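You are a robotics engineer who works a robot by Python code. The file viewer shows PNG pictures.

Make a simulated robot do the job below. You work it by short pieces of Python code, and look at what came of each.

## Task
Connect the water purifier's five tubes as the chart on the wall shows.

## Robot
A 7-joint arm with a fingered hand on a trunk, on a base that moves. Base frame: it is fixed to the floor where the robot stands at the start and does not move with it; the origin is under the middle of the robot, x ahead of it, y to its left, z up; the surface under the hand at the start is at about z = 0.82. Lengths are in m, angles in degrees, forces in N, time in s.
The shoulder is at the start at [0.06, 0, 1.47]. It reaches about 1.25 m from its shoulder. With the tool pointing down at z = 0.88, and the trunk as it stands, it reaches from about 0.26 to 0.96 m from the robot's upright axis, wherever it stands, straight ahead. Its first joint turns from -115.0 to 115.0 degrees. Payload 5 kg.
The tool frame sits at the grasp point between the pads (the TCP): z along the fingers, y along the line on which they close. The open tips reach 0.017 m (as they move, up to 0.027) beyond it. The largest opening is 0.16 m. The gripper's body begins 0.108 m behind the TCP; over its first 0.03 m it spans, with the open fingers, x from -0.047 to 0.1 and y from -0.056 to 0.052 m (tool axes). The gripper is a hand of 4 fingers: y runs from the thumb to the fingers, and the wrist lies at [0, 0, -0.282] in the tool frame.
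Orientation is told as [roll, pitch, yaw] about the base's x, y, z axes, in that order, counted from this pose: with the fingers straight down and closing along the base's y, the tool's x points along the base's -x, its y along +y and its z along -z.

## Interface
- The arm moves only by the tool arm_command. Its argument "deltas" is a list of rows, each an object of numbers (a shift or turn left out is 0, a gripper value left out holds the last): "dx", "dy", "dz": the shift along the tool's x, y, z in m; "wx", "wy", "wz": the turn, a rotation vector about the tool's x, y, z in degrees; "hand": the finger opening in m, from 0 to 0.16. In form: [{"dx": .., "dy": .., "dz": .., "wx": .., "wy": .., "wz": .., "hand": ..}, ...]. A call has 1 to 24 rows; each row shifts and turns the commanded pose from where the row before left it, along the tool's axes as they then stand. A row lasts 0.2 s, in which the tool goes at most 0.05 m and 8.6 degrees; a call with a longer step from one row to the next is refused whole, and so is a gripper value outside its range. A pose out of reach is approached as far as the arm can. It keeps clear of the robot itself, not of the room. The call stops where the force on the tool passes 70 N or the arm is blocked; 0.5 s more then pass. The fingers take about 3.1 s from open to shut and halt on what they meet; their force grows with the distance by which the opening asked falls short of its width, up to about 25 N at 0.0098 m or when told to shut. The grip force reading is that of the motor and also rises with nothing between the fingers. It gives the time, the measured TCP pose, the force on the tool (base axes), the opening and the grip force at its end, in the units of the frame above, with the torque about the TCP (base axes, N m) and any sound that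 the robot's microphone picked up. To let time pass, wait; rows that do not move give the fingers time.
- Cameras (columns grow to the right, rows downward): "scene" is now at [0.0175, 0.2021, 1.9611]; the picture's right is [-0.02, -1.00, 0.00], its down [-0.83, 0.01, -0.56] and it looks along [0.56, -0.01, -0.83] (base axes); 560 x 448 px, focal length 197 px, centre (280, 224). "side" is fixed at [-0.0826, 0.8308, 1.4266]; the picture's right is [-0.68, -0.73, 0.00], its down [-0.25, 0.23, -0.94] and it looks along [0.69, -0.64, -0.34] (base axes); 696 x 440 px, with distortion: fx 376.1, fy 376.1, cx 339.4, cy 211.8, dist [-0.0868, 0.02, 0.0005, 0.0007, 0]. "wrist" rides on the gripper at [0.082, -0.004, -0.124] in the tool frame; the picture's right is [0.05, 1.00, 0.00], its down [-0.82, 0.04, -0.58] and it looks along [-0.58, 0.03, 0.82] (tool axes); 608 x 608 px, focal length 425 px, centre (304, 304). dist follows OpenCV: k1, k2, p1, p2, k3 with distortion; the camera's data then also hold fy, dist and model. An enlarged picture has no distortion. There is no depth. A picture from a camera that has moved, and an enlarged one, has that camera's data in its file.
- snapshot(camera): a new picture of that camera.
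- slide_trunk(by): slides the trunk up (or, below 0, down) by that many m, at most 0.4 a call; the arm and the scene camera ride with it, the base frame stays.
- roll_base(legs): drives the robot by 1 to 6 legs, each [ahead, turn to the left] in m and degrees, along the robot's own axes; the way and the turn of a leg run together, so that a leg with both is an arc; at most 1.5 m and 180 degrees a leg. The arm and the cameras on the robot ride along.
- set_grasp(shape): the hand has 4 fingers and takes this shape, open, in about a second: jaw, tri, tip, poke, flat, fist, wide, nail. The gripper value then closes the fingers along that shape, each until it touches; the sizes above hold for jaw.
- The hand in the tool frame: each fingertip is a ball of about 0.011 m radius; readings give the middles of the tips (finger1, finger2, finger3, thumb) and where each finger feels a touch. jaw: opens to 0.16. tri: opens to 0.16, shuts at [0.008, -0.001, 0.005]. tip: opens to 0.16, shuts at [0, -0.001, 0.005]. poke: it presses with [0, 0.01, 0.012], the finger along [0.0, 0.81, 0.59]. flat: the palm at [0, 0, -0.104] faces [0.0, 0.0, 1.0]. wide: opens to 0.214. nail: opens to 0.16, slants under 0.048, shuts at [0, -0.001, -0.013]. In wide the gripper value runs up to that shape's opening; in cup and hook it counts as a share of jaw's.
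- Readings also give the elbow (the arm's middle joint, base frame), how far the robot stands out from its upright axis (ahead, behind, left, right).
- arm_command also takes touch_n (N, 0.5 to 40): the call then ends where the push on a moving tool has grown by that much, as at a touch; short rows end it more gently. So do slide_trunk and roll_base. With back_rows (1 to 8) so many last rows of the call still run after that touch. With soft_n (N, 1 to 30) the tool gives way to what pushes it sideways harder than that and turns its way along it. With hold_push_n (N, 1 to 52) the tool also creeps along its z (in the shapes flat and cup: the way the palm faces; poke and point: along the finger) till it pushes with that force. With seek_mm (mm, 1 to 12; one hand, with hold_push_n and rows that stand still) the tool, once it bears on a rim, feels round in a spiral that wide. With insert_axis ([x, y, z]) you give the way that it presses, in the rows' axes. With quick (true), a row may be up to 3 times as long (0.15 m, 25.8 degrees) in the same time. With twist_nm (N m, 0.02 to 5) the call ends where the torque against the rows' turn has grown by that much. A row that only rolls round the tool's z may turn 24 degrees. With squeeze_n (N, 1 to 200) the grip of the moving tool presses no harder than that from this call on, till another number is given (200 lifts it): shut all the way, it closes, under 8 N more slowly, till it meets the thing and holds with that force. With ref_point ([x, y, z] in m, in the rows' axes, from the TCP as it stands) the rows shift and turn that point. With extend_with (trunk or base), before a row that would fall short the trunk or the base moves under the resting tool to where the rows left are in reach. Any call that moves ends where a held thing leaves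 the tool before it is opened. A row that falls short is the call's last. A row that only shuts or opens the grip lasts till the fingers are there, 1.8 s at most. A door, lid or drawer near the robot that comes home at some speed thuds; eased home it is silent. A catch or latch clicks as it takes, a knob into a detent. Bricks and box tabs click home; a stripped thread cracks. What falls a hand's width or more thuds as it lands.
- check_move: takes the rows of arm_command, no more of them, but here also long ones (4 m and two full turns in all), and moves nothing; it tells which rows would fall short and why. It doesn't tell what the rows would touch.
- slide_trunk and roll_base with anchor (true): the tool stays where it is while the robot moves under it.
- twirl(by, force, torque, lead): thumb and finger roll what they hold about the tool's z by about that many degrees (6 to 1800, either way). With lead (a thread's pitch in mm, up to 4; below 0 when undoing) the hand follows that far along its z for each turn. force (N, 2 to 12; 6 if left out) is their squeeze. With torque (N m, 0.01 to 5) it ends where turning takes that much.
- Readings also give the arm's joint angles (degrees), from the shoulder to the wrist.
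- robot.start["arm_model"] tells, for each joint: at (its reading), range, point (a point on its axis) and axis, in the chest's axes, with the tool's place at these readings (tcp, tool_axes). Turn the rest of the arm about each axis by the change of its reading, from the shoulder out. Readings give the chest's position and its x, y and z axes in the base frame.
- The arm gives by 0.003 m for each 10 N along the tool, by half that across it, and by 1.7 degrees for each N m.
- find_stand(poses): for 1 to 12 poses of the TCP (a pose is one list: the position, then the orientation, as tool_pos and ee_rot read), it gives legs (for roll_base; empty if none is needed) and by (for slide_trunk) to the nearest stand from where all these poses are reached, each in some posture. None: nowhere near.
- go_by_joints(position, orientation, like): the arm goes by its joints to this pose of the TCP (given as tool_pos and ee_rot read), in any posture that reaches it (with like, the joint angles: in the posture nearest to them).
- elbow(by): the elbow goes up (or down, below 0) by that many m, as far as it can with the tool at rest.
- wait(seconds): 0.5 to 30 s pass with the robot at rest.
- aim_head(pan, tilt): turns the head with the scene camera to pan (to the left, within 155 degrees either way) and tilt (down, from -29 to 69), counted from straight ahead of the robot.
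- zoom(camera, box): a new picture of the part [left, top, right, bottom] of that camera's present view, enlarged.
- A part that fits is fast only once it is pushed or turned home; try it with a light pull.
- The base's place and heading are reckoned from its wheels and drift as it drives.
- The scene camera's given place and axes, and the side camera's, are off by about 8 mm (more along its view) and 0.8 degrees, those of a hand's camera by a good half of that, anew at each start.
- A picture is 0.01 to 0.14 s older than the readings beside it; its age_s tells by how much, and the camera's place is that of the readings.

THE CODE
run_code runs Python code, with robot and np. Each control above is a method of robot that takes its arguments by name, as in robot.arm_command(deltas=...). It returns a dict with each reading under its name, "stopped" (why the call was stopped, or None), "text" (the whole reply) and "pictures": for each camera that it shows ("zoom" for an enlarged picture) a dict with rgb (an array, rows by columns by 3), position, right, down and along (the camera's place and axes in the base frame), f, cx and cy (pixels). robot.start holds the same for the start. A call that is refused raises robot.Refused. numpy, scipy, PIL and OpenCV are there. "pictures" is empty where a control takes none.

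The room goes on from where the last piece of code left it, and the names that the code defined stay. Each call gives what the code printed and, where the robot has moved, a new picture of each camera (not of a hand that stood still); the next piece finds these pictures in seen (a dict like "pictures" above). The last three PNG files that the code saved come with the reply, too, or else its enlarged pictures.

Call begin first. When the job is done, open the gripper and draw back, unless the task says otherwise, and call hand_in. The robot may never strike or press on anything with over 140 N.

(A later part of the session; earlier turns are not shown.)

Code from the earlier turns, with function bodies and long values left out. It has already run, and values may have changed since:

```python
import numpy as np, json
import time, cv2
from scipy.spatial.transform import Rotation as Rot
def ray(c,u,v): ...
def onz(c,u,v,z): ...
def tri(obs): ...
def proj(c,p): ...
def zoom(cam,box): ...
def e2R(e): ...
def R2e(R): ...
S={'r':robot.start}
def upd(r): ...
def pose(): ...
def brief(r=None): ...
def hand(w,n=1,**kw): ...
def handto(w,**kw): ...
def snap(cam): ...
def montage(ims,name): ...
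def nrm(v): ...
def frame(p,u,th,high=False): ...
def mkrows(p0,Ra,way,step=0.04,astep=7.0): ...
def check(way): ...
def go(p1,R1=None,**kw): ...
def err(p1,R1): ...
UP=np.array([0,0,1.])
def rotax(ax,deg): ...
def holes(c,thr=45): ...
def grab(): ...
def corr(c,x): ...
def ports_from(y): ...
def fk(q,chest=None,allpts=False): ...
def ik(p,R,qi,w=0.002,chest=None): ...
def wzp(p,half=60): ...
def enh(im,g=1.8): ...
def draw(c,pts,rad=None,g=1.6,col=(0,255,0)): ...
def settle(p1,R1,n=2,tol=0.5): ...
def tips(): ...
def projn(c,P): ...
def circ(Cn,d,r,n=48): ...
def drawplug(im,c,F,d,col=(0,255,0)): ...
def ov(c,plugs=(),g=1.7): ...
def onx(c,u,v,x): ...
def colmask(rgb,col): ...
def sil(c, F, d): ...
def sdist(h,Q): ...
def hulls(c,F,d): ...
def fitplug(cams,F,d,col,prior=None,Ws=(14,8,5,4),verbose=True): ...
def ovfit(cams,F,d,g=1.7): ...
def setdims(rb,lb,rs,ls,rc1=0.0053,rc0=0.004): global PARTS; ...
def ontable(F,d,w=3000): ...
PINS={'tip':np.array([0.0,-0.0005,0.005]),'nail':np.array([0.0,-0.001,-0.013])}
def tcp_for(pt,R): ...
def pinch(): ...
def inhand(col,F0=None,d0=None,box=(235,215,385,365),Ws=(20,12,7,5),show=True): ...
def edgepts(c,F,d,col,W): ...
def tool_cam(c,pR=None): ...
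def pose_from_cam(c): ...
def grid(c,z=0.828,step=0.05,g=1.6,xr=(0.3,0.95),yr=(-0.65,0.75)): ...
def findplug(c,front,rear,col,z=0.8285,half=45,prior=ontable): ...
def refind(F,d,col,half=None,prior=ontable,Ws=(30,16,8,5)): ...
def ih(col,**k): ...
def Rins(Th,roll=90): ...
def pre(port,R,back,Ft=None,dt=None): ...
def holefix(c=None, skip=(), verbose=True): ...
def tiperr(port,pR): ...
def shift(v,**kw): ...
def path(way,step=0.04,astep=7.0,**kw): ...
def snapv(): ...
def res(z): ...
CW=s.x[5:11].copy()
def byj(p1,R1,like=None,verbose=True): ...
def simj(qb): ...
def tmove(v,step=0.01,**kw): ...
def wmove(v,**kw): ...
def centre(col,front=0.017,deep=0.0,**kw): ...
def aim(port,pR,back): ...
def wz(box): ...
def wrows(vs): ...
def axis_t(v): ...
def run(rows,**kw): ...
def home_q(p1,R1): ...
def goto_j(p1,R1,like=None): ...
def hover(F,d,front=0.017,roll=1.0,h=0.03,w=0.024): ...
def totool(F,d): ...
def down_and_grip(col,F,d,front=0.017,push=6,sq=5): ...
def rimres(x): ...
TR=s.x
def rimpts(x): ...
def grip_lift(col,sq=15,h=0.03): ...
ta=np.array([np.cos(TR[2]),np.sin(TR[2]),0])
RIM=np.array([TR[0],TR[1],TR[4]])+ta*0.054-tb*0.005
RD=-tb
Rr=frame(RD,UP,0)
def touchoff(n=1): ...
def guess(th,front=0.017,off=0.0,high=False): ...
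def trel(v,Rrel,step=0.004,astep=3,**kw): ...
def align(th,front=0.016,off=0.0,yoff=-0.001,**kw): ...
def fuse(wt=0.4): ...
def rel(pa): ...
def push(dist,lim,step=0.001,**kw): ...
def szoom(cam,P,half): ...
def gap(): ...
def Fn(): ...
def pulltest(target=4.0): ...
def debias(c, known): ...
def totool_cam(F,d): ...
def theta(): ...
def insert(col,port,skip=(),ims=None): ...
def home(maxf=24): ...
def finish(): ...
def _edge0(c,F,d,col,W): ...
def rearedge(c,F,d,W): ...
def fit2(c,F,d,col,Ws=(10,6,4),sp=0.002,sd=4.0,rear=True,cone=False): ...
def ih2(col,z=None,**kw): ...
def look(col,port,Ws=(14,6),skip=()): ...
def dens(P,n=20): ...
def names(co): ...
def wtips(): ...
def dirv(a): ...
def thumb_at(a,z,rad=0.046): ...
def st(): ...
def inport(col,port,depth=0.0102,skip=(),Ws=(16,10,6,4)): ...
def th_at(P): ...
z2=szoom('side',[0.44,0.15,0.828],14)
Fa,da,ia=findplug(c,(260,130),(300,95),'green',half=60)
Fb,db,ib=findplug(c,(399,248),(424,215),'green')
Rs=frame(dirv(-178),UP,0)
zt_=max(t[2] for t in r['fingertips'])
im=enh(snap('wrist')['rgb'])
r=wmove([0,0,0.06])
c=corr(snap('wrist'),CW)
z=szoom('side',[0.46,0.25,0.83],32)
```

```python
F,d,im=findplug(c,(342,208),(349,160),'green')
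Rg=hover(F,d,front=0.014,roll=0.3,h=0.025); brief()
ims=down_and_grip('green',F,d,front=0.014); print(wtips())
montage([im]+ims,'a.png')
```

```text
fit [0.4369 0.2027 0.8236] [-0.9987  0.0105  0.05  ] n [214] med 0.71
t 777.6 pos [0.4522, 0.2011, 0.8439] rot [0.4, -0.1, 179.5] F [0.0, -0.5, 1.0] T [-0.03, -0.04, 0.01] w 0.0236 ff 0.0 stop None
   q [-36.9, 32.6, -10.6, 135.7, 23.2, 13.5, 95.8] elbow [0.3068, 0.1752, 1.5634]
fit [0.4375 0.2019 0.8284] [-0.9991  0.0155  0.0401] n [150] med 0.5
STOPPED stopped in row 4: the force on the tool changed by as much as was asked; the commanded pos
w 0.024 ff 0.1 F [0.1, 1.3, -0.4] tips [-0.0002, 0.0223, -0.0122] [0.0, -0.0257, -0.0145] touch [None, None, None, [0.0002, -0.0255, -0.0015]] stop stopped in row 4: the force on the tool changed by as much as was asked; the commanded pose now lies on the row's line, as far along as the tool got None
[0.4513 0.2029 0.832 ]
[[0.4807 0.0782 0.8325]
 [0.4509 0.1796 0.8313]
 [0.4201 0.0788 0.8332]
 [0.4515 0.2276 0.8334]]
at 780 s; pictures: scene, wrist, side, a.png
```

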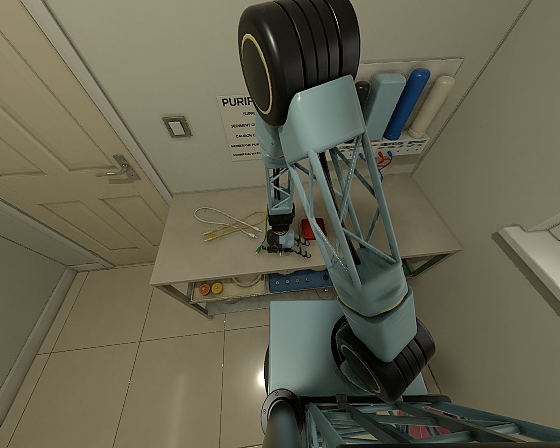

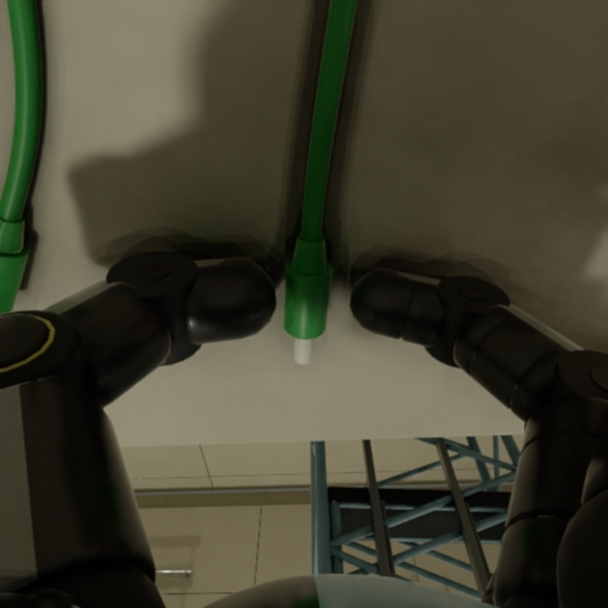

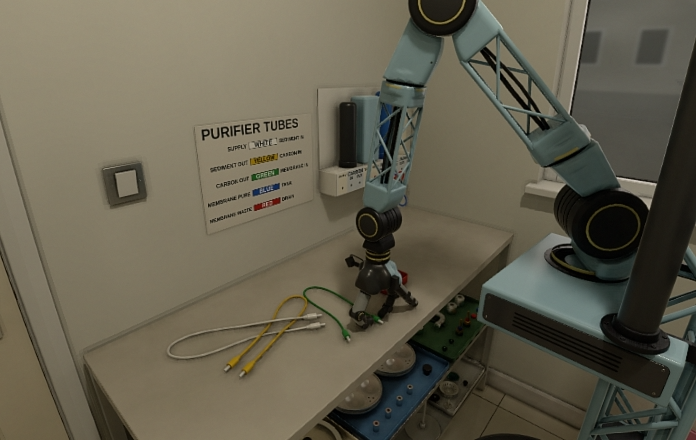

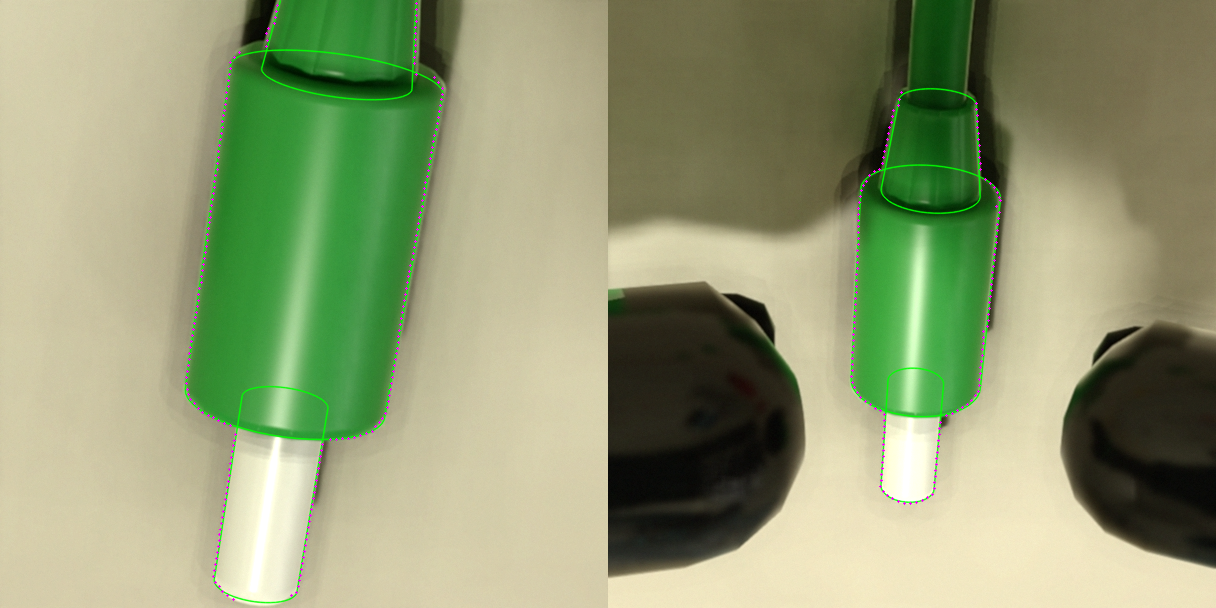

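```python
def grip_lift(col,sq=20,h=0.03):
    r=hand(0.024,n=3,hold_push_n=6)
    r=hand(0.0,squeeze_n=6,hold_push_n=8); tips(); print(pinch())
    r=wmove([0,0,h],step=0.008); r=hand(0.0,squeeze_n=sq); tips()
    return ih(col,Ws=(20,12,6,4))
S['nostem']=False
im=grip_lift('green'); touchoff()
r=wmove([0,0,0.06],step=0.02); tips()
z=szoom('side',pinch()+[0.06,0,-0.04],45)
montage([im,enh(z['rgb'])],'a.png')
```

```text
w 0.0145 ff 1.6 F [0.0, 0.8, 6.5] tips [-0.0004, 0.0152, -0.0119] [-0.0002, -0.0202, -0.0142] touch [None, [0.0, 0.0136, -0.0053], None, [0.0001, -0.0178, -0.0049]] stop None None
[0.4522 0.2026 0.83  ]
w 0.0091 ff 20.2 F [-0.8, 0.0, -1.0] tips [-0.0008, 0.012, -0.0135] [0.0001, -0.0185, -0.0149] touch [None, [-0.0005, 0.0054, -0.0114], None, [-0.001, -0.009, -0.0108]] stop None None
inhand F [-0.0143 -0.0003 -0.008 ] d [-0.9881  0.0809 -0.1307] theta -7.5 yaw 4.6 front 13.6 off [-0.9297 -0.3541  6.8107] n 58
touch mid [ -0.75  -1.8  -11.1 ] -> offset [-1.3125  3.325 ]
w 0.0082 ff 19.5 F [-0.2, 0.2, 0.2] tips [0.0004, 0.013, -0.0121] [0.0001, -0.0185, -0.0149] touch [None, [-0.0001, 0.0061, -0.0113], None, [0.0, -0.0088, -0.012]] stop None None
at 786 s; pictures: scene, wrist, side, a.png
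```

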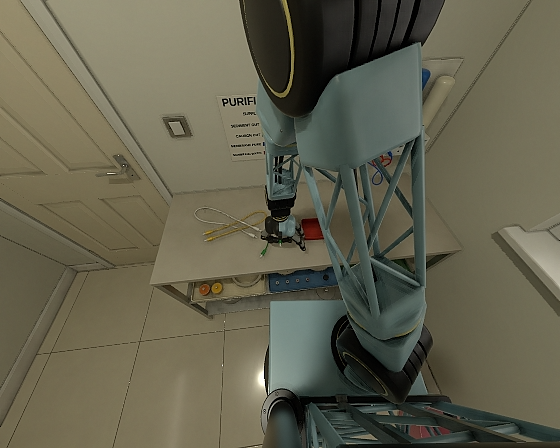

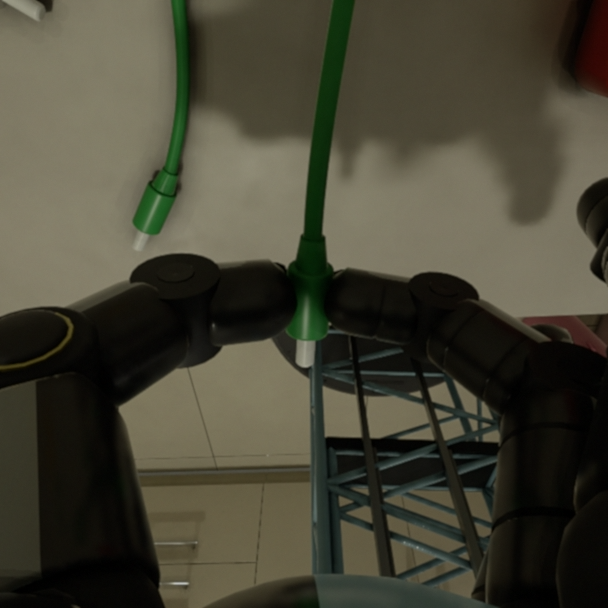

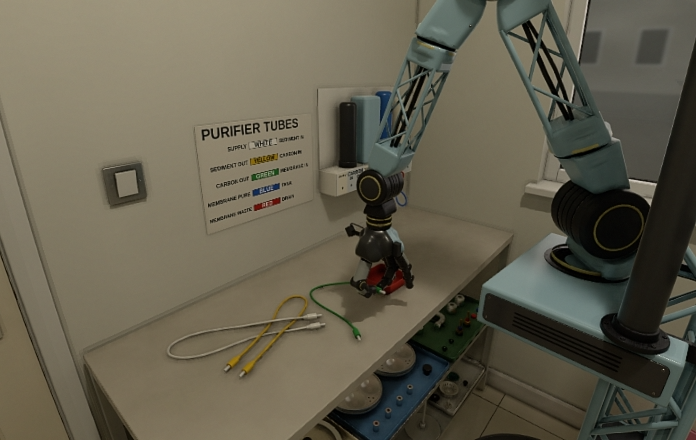

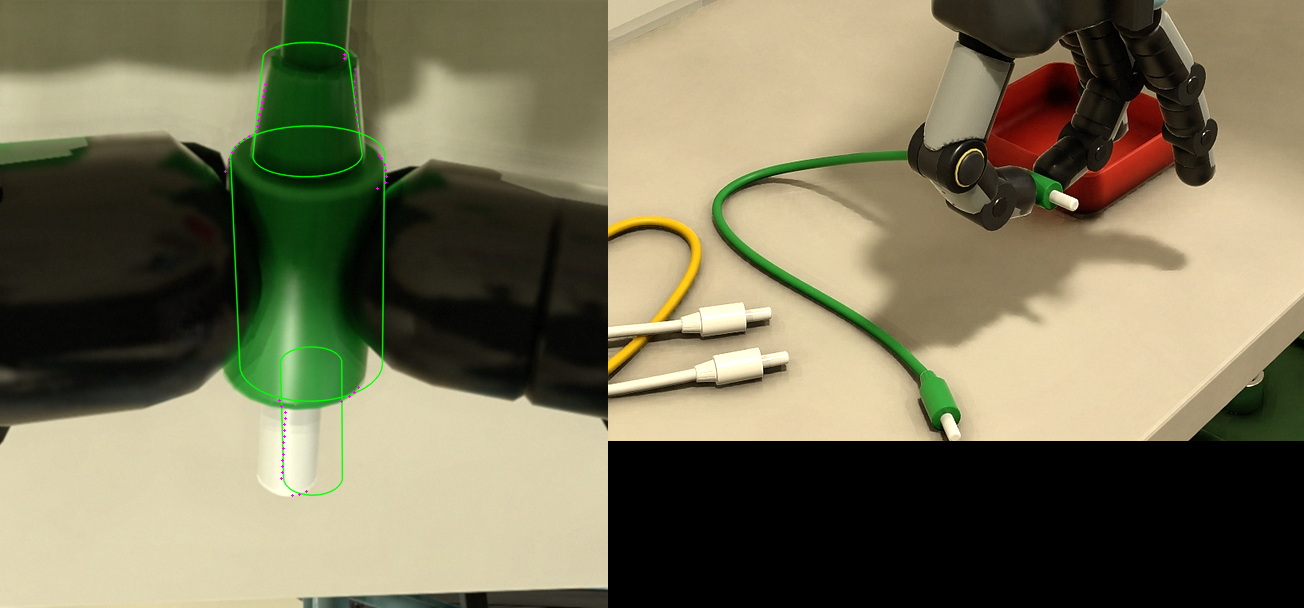

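```python
print(RIM,RD,ta)
r=path([([0.50,0.15,0.96],frame(dirv(-150),UP,0)),([0.61,0.06,0.95],Rr),(tcp_for(RIM+[0,0,0.035],Rr),Rr)],step=0.025,astep=6); brief(); tips()
guess(-3,0.014,0.004); i0=ih('green',Ws=(20,12,6,4))
c=corr(snap('wrist'),CW); im=ov(c); cv2.polylines(im,[np.round(projn(c,rimpts(TR))).astype(np.int32)],True,(0,255,0),1)
montage([i0,im,enh(zoom('side',[300,230,420,340])['rgb'])],'a.png')
```

```text
[0.6143 0.0357 0.8485] [ 0.0101 -0.9999 -0.    ] [0.9999 0.0101 0.    ]
t 790.9 pos [0.6144, 0.0351, 0.8703] rot [0.0, 0.1, -89.6] F [0.1, 0.1, -0.1] T [-0.03, -0.02, -0.02] w 0.0081 ff 20.0 stop None
   q [-2.8, 35.3, 1.1, 119.9, -1.5, 24.8, 4.6] elbow [0.3841, 0.0143, 1.5519]
w 0.0081 ff 20.0 F [0.1, 0.1, -0.1] tips [0.0004, 0.013, -0.0121] [0.0001, -0.0185, -0.0149] touch [None, [-0.0006, 0.0057, -0.0113], None, [-0.0006, -0.0092, -0.0119]] stop None None
inhand F [-0.0139 -0.0022 -0.009 ] d [-0.9977  0.0079 -0.067 ] theta -3.8 yaw 0.5 front 13.6 off [-0.3405 -1.3047  4.9143] n 96
at 791 s; pictures: scene, wrist, side, a.png
```

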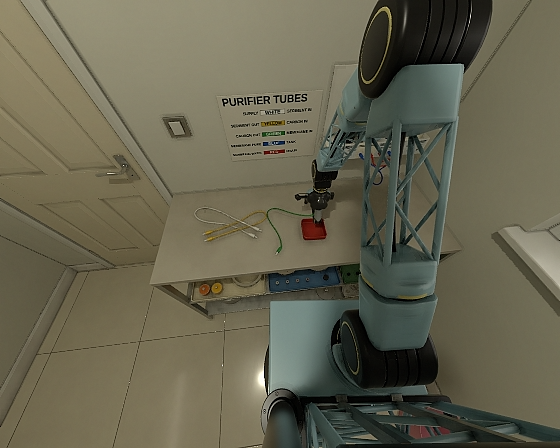

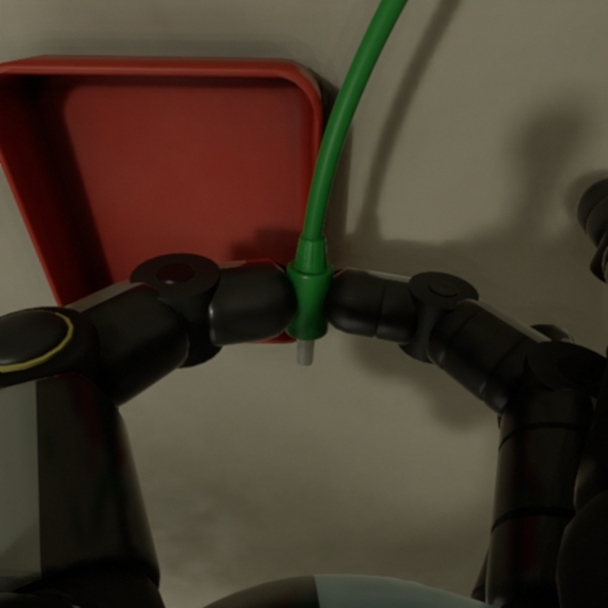

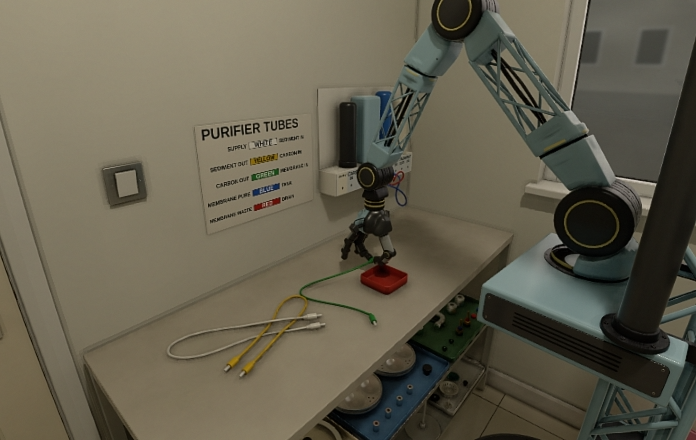

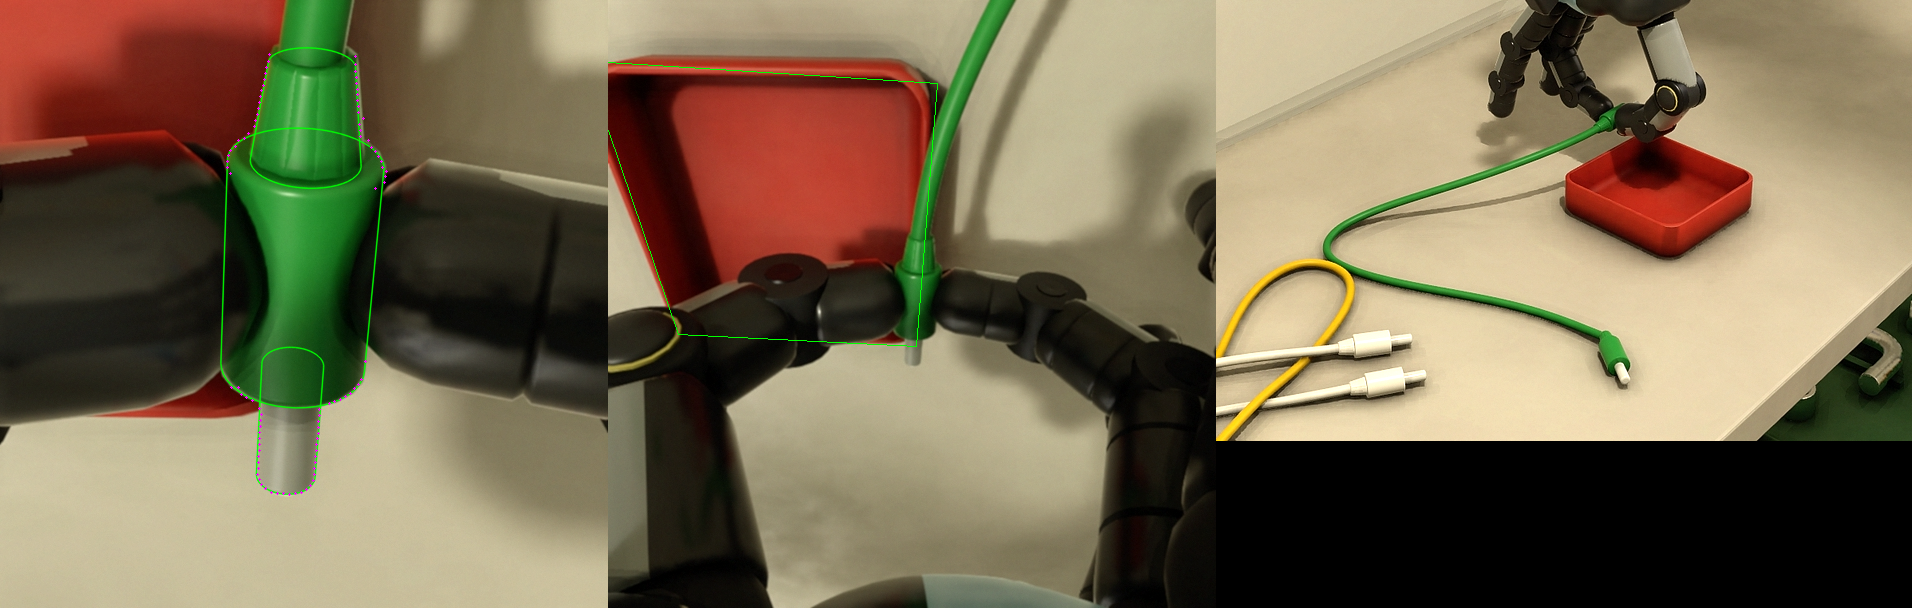

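```python
def rimtilt(col,th=43):
    hand(0.0,squeeze_n=8)
    p,R=pose(); ax=p+R@(S['Ft']-0.014*S['dt']); print((ax-RIM)@ta, ax[2]-RIM[2])
    r=wmove(-ta*((ax-RIM)@ta)+[0,0,-(ax[2]-RIM[2]-0.0135)],step=0.005)
    r=wmove([0,0,-0.012],step=0.002,touch_n=2); tips(); print(pinch()-RIM)
    r=hand(0.0,squeeze_n=3); tips()
    pc=pinch(); Rt=rotax(RD,5)@frame(RD,UP,th); Rh=frame(RD,UP,10)
    r=path([(tcp_for([pc[0],pc[1],RIM[2]+0.010],Rh),Rh)],step=0.003,astep=3); tips(); print(pinch()-RIM)
    guess(8,0.015,0.001); i0=ih(col,Ws=(30,16,8,5))
    r=path([(tcp_for([pc[0],pc[1],RIM[2]+0.0085],Rt),Rt)],step=0.003,astep=3); tips(); print(pinch()-RIM); brief()
    touchoff(2)
    guess(35,0.018,0.0); i1=ih2(col,Ws=(30,16,8,5),sp=0.004,sd=10)
    return [i0,i1,enh(zoom('side',[340,230,420,300])['rgb'])]
montage(rimtilt('green'),'a.png')
```

```text
-0.0020004294280646234 0.028732099180593607
STOPPED stopped in row 5: the force on the tool changed by as much as was asked; the commanded pos
w 0.0083 ff 7.4 F [-0.1, 0.0, 0.7] tips [0.0, 0.0137, -0.0123] [0.0002, -0.0187, -0.0139] touch [None, [0.0002, 0.0067, -0.0111], None, [0.0002, -0.0091, -0.0109]] stop stopped in row 5: the force on the tool changed by as much as was asked; the commanded pose now lies on the row's line, as far along as the tool got None
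[ 0.0018 -0.0025  0.0135]
w 0.0084 ff 3.9 F [-0.7, 0.5, 0.7] tips [0.0, 0.0137, -0.0123] [0.0001, -0.019, -0.0138] touch [None, [0.0007, 0.006, -0.0098], None, [0.0006, -0.0083, -0.0109]] stop None None
w 0.0098 ff 3.3 F [-1.2, 0.8, 4.8] tips [0.0, 0.0143, -0.0113] [0.0003, -0.0189, -0.015] touch [None, [0.0002, 0.006, -0.0112], None, [-0.0003, -0.0086, -0.0116]] stop None None
[ 0.0029 -0.0017  0.0125]
inhand F [-0.0135 -0.0024 -0.0061] d [-0.9833 -0.0268  0.1801] theta 10.4 yaw -1.5 front 14.6 off [ 0.8158 -1.0196  4.3019] n 81
w 0.0084 ff 3.0 F [-0.8, -0.5, 0.2] tips [0.0002, 0.0109, -0.0122] [-0.0005, -0.0192, -0.0142] touch None stop None None
[ 0.0012 -0.0024  0.0061]
t 799.2 pos [0.6174, 0.0244, 0.8453] rot [6.9, -43.1, -94.0] F [-0.8, -0.5, 0.2] T [0.02, -0.04, 0.02] w 0.0084 ff 3.0 stop None
   q [-52.8, 55.8, -38.0, 114.7, -18.7, 33.3, 43.2] elbow [0.3433, 0.3259, 1.421]
no touch
inhand theta 36.1 yaw -1.5 front 18.3 off [-0.1 -0.4 -0.2] n [0, 6, 0, 4] res 0.67
at 800 s; pictures: scene, wrist, side, a.png
```

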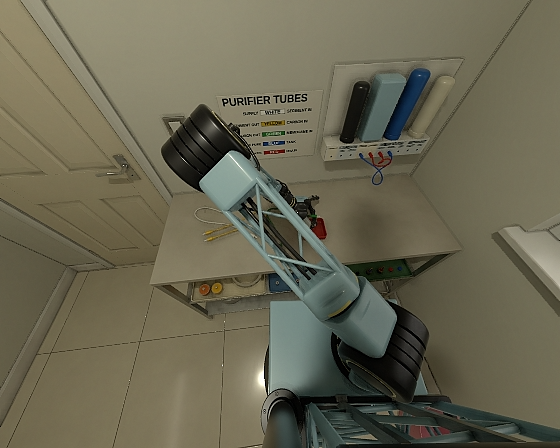

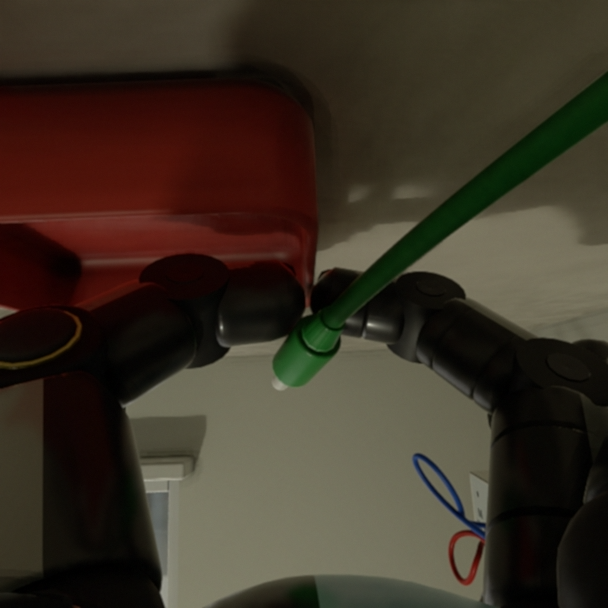

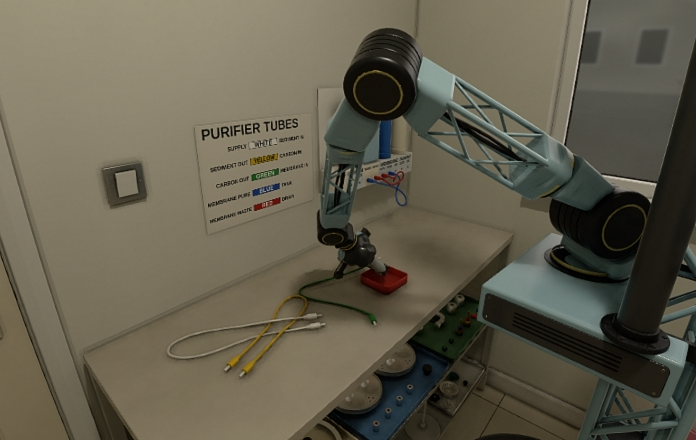

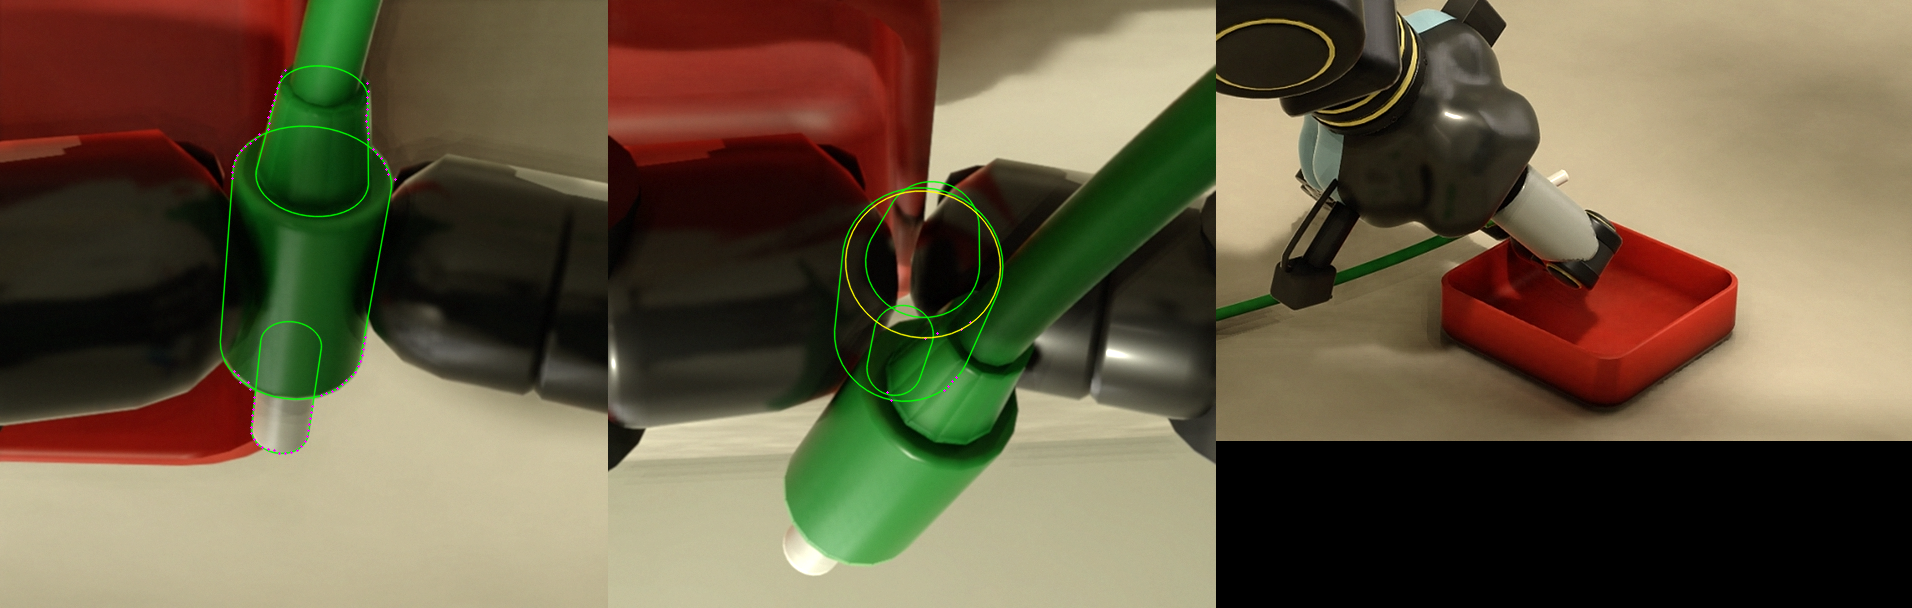

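```python
tips(); print(pinch()-RIM)
r=hand(0.008,squeeze_n=3); tips(); i0=enh(wz([230,230,400,400])['rgb'])
r=hand(0.0175); tips(); print(pinch()-RIM); i1=enh(wz([230,230,400,400])['rgb'])
montage([i0,i1,enh(zoom('side',[355,245,405,290])['rgb'])],'a.png')
```

```text
w 0.0029 ff 3.3 F [0.0, 0.5, -0.1] tips [0.0003, 0.009, -0.0124] [-0.0001, -0.0144, -0.0149] touch [None, [0.0011, 0.0012, -0.0128], None, None] stop None None
[ 0.0013 -0.002   0.0061]
w 0.0074 ff 0.1 F [0.0, 0.5, 0.1] tips [0.0, 0.0148, -0.0125] [0.0003, -0.0158, -0.0139] touch None stop None None
w 0.0159 ff 0.0 F [0.3, 0.3, -0.3] tips [0.0009, 0.0196, -0.0106] [0.0007, -0.0209, -0.0147] touch None stop None None
[ 0.0013 -0.0019  0.0061]
at 802 s; pictures: scene, wrist, side, a.png
```

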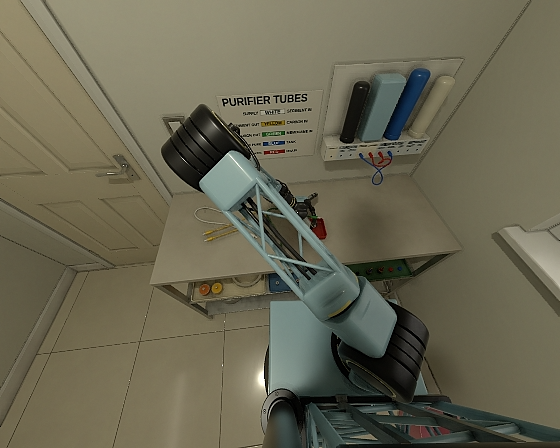

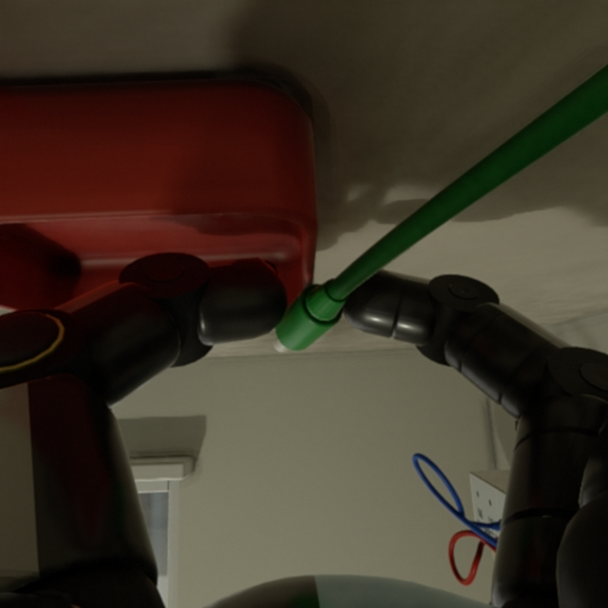

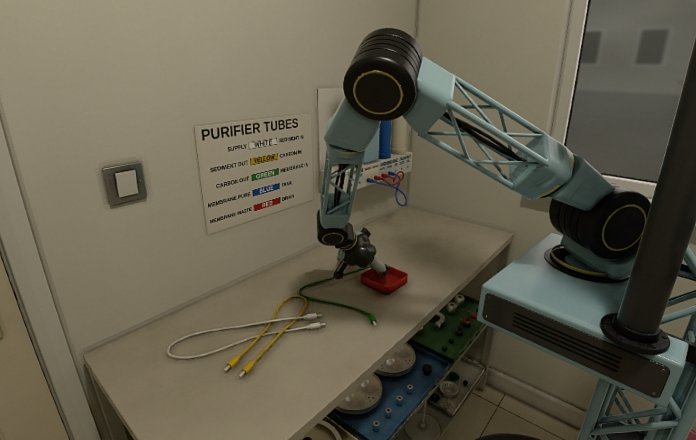

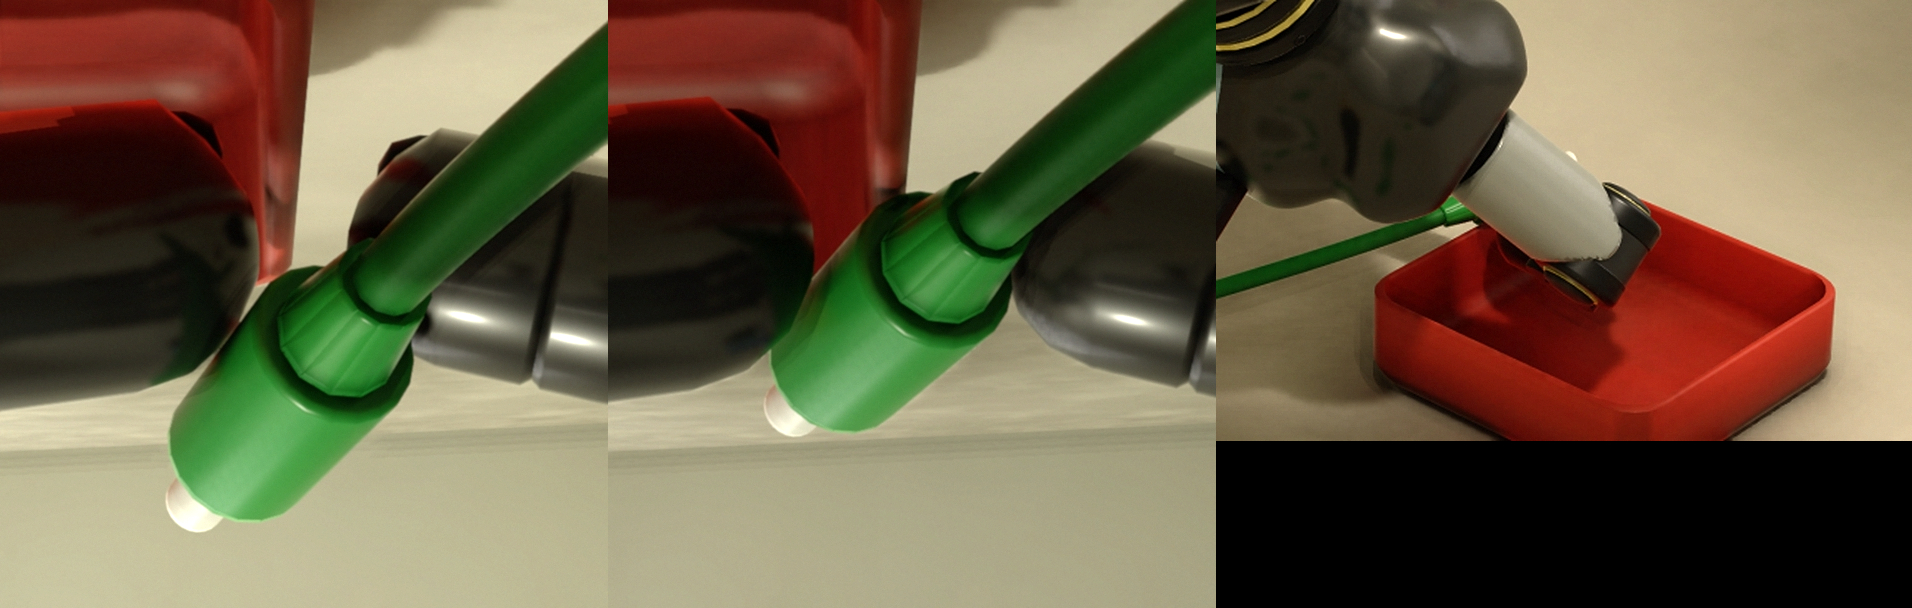

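```python
def manual(zt,rear_px,front_px,dist=None):
    # rear-rim centre and front-face centre pixels -> Ft, dt (plug passes near the pinch)
    o,r1=ray(zt,*rear_px); o,r2=ray(zt,*front_px); r1=nrm(r1); r2=nrm(r2)
    if dist is None: dist=np.linalg.norm(PINS['nail']-o)-0.009
    B=o+r1*dist; b=r2@(o-B); t=-b+np.sqrt(max(b*b-((o-B)@(o-B)-0.0236**2),0)); Fp=o+r2*t
    S['Ft']=Fp; S['dt']=nrm(Fp-B)
z=wz([230,230,400,400]); zt=tool_cam(z)
manual(zt,(327,270),(232,368)); print(S['Ft'],S['dt'])
im=ih2('green',z=z,Ws=(14,8,5,4),sp=0.004,sd=8)
p,R=pose(); print(p+R@S['Ft']-RIM,R@S['dt'])
montage([im],'a.png')
```

```text
[-0.0152 -0.0063 -0.0105] [-0.8396 -0.3165  0.4414]
inhand theta 27.6 yaw -19.9 front 20.5 off [-1.5  1.8 -1.4] n [16, 55, 0, 13] res 0.51
[-0.0042 -0.0206  0.0128] [-0.3478 -0.9106  0.2234]
at 802 s; pictures: a.png
```

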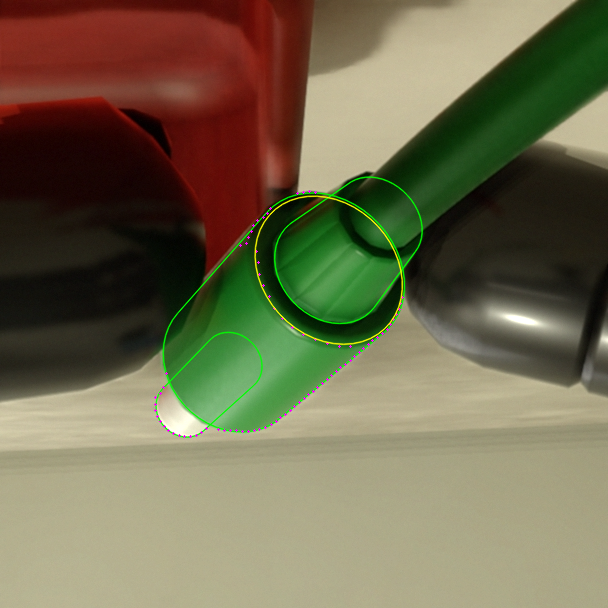

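```python
def align2(th,front=0.017,off=0.0,frac=1.0,roll=0.0,**kw):
    pn=PINS['nail']+np.array([0,-0.001,0]); dt=S['dt']; d2=nrm(dt*np.array([1,frac,1]))
    u=np.cross(d2,[0,1.,0]); Rn=rotax(d2,roll)@frame(d2,u,th)
    pt=S['Ft']-front*dt+off*nrm(u)
    v=pt-Rn@pn; print('align',(v*1000).round(1),np.degrees(Rot.from_matrix(Rn).as_rotvec()).round(1))
    r=trel(v,Rn,**kw); S['Ft']=Rn.T@(S['Ft']-v); S['dt']=Rn.T@dt; return r
r=align2(36,front=0.017,off=0.0,frac=0.7,astep=2); tips(); print(pinch()-RIM); brief(); print(wtips())
im=ih2('green',Ws=(20,12,6,4),sp=0.003,sd=8)
p,R=pose(); print(p+R@S['Ft']-RIM,R@S['dt'])
montage([im,enh(zoom('side',[340,235,410,295])['rgb'])],'a.png')
```

```text
align [-6.5 -0.3  0.1] [ 7.5 -8.3 12.1]
w 0.016 ff 0.0 F [-0.4, 0.8, -0.2] tips [0.0009, 0.0196, -0.0106] [0.0007, -0.0209, -0.0147] touch None stop None None
[ 0.0025 -0.0058  0.008 ]
t 804.5 pos [0.6167, 0.0196, 0.8485] rot [13.5, -49.5, -113.4] F [-0.4, 0.8, -0.2] T [-0.02, -0.02, 0.0] w 0.016 ff 0.0 stop None
   q [-52.6, 61.2, -39.5, 107.1, -12.9, 47.1, 50.5] elbow [0.359, 0.346, 1.3803]
[[ 0.7428  0.0195  0.8519]
 [ 0.6366  0.0239  0.8575]
 [ 0.73   -0.0146  0.8997]
 [ 0.5979  0.036   0.8541]]
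inhand theta 36.7 yaw -3.0 front 18.5 off [0.6 0.6 0.8] n [0, 43, 0, 13] res 0.80
[-0.0025 -0.0234  0.0113] [-0.3048 -0.9256  0.2246]
at 804 s; pictures: scene, wrist, side, a.png
```

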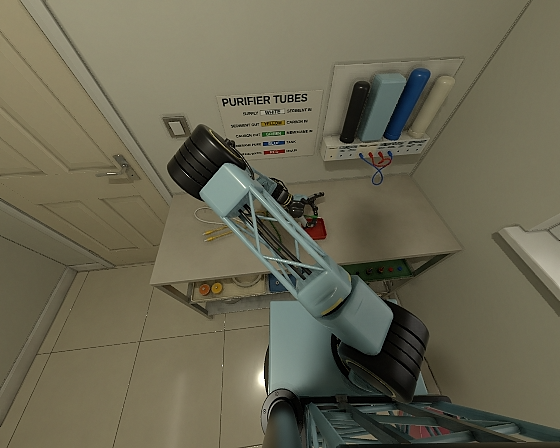

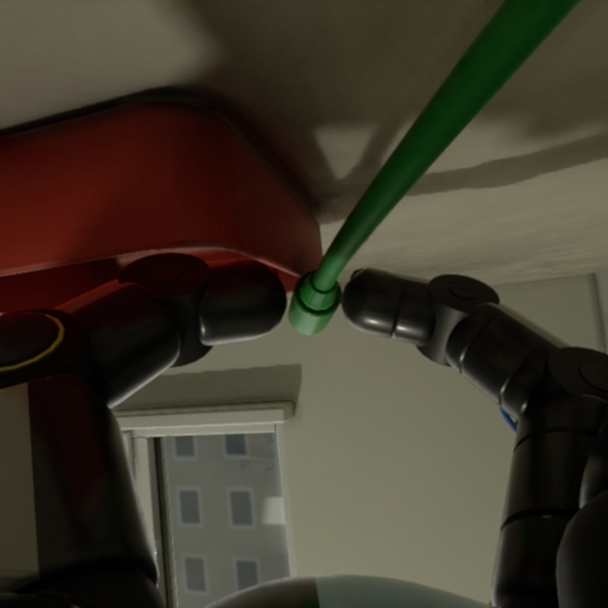

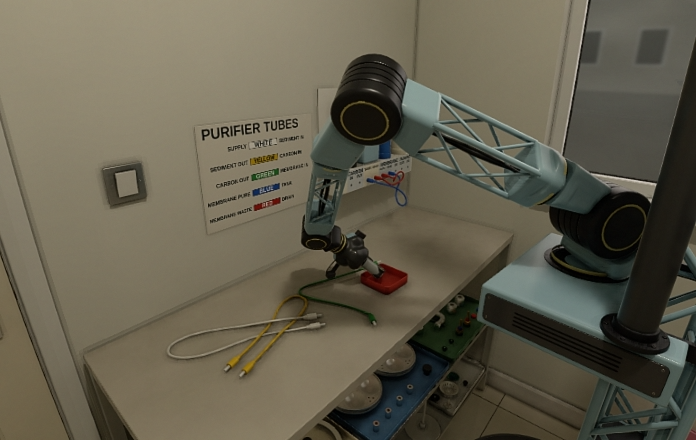

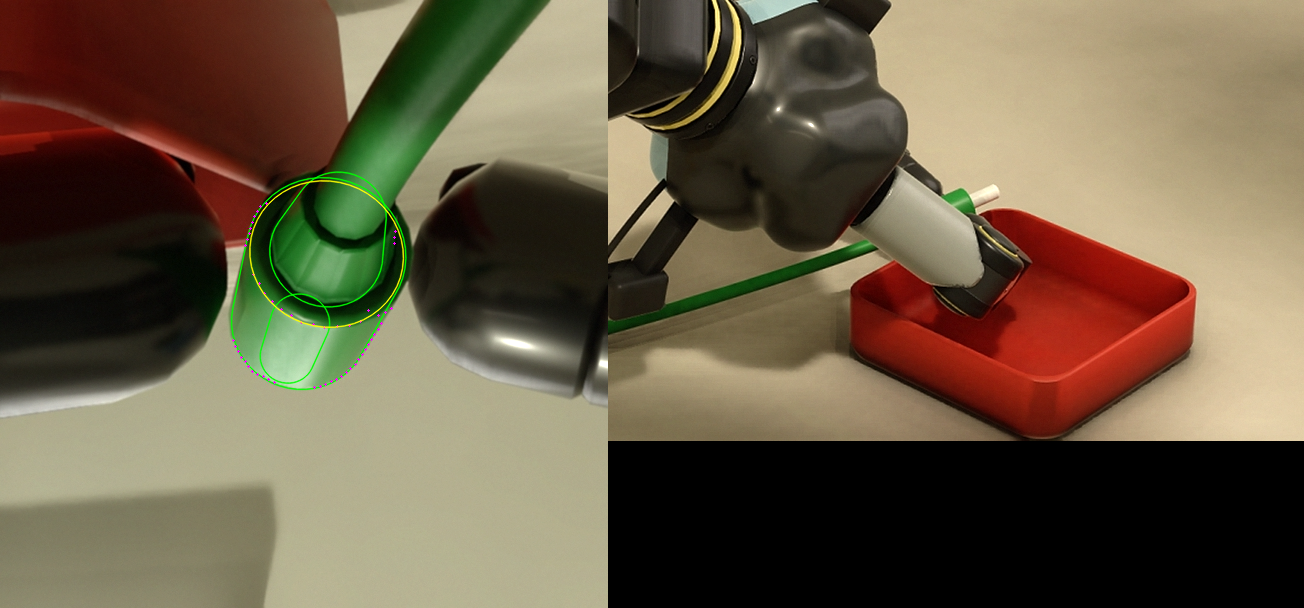

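```python
r=hand(0.0,squeeze_n=4); tips(); touchoff(3)
i1=ih2('green',Ws=(12,6,4))
hand(0.0,squeeze_n=10); r=wmove([0,0,0.03],step=0.008); hand(0.0,squeeze_n=20); tips(); touchoff(4)
i2=ih2('green',Ws=(20,12,6,4),sp=0.003,sd=6)
montage([i1,i2],'a.png')
```

```text
w 0.0116 ff 3.8 F [-0.9, -0.5, 0.1] tips [-0.0004, 0.0167, -0.0118] [0.0002, -0.0178, -0.0138] touch [None, [0.0, 0.0073, -0.0134], None, [0.0009, -0.0064, -0.0141]] stop None None
touch mid [ -0.6833   0.1167 -13.4667] -> offset [-1.1958 -0.8167]
inhand theta 36.1 yaw -3.6 front 16.2 off [0.1 0.7 0.2] n [0, 26, 0, 12] res 0.56
w 0.0097 ff 19.6 F [-0.3, 0.3, -1.0] tips [0.0, 0.0146, -0.0124] [-0.0005, -0.017, -0.0146] touch [None, [-0.0005, 0.0075, -0.0131], None, [-0.0009, -0.0072, -0.015]] stop None None
touch mid [ -0.45    0.35  -13.975] -> offset [-0.7875 -1.7062]
inhand theta 36.2 yaw -2.8 front 13.2 off [-0.7  0.7 -0.9] n [0, 27, 0, 13] res 0.41
at 812 s; pictures: scene, wrist, side, a.png
```

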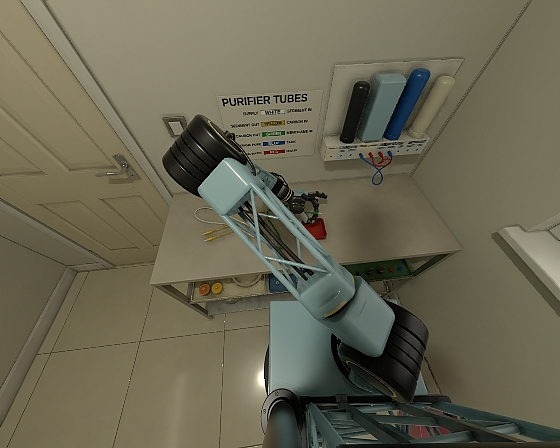

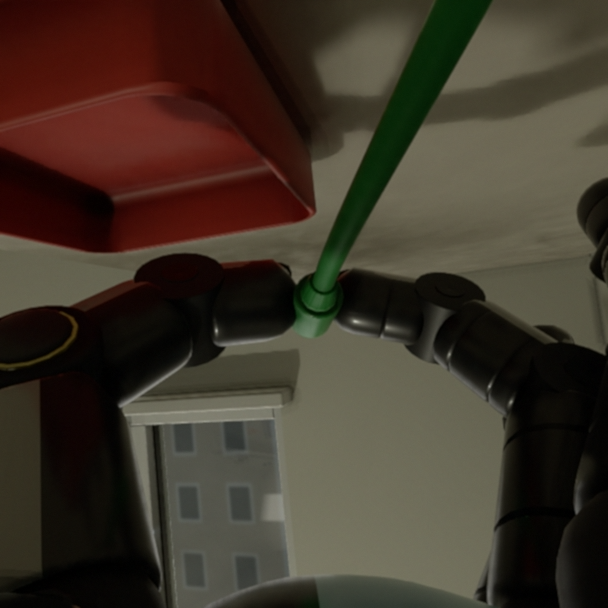

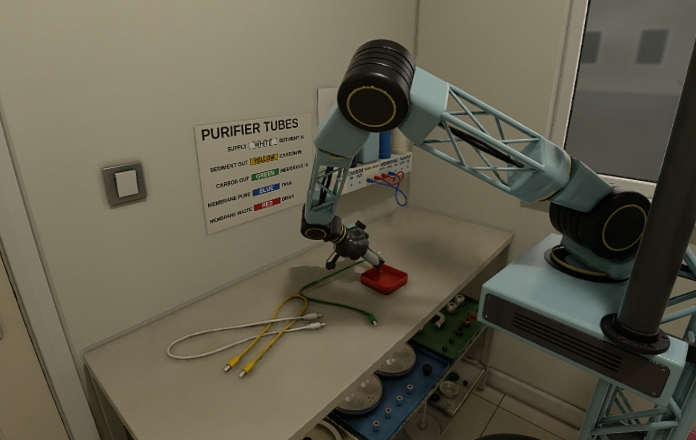

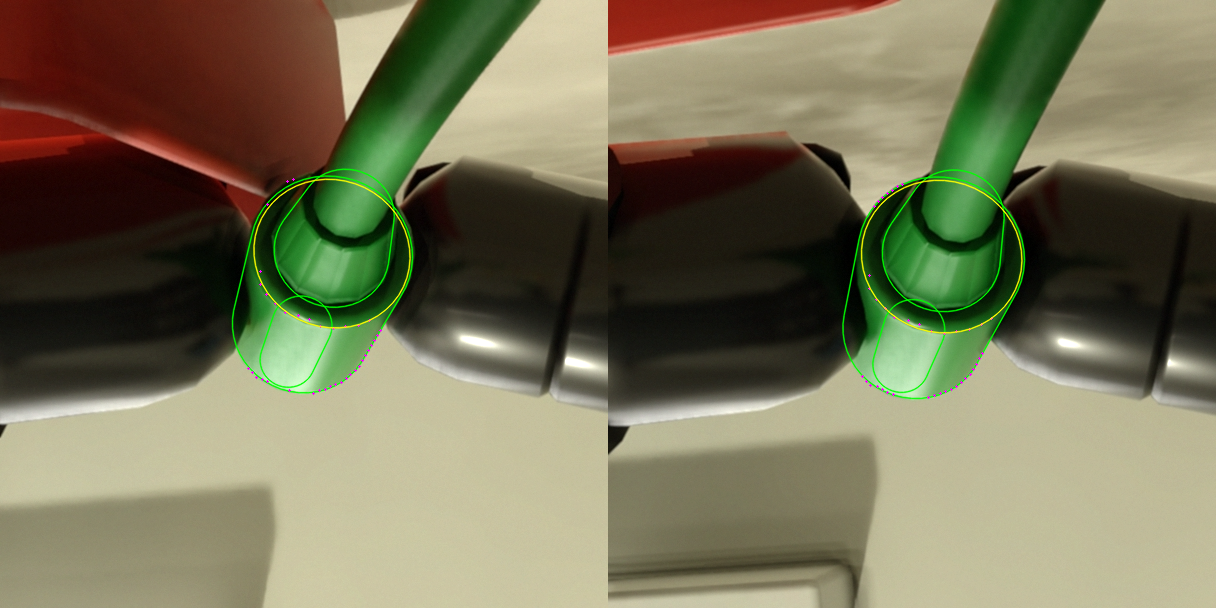

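```python
p,R=pose()
r=path([(p+[0.03,0.04,0.10],frame(dirv(-95),UP,30)),([0.72,0.16,1.12],frame(dirv(-50),UP,15)),([0.74,0.12,1.22],frame(dirv(-20),UP,12))],step=0.025,astep=5); brief(); tips(); touchoff(2)
i0=ih2('green',Ws=(20,12,6,4),sp=0.003,sd=6); montage([i0,enh(zoom('side',[280,150,440,340])['rgb'])],'a.png')
```

```text
t 816.9 pos [0.7354, 0.1197, 1.2206] rot [0.3, -12.4, -20.2] F [-1.7, 0.2, -0.3] T [-0.01, -0.02, 0.01] w 0.0096 ff 19.5 stop None
   q [-19.7, 17.8, -8.8, 94.6, -4.0, 57.2, -56.6] elbow [0.2447, 0.0579, 1.6321]
w 0.0096 ff 19.5 F [-1.7, 0.2, -0.3] tips [0.0, 0.0146, -0.0124] [-0.0005, -0.017, -0.0146] touch [None, [-0.0005, 0.0078, -0.0129], None, [-0.0008, -0.0071, -0.0149]] stop None None
touch mid [ -0.325   0.25  -14.225] -> offset [-0.5687 -2.1438]
inhand theta 32.0 yaw -2.1 front 11.6 off [-1.   0.7 -1.5] n [5, 18, 0, 7] res 0.58
at 820 s; pictures: scene, wrist, side, a.png
```

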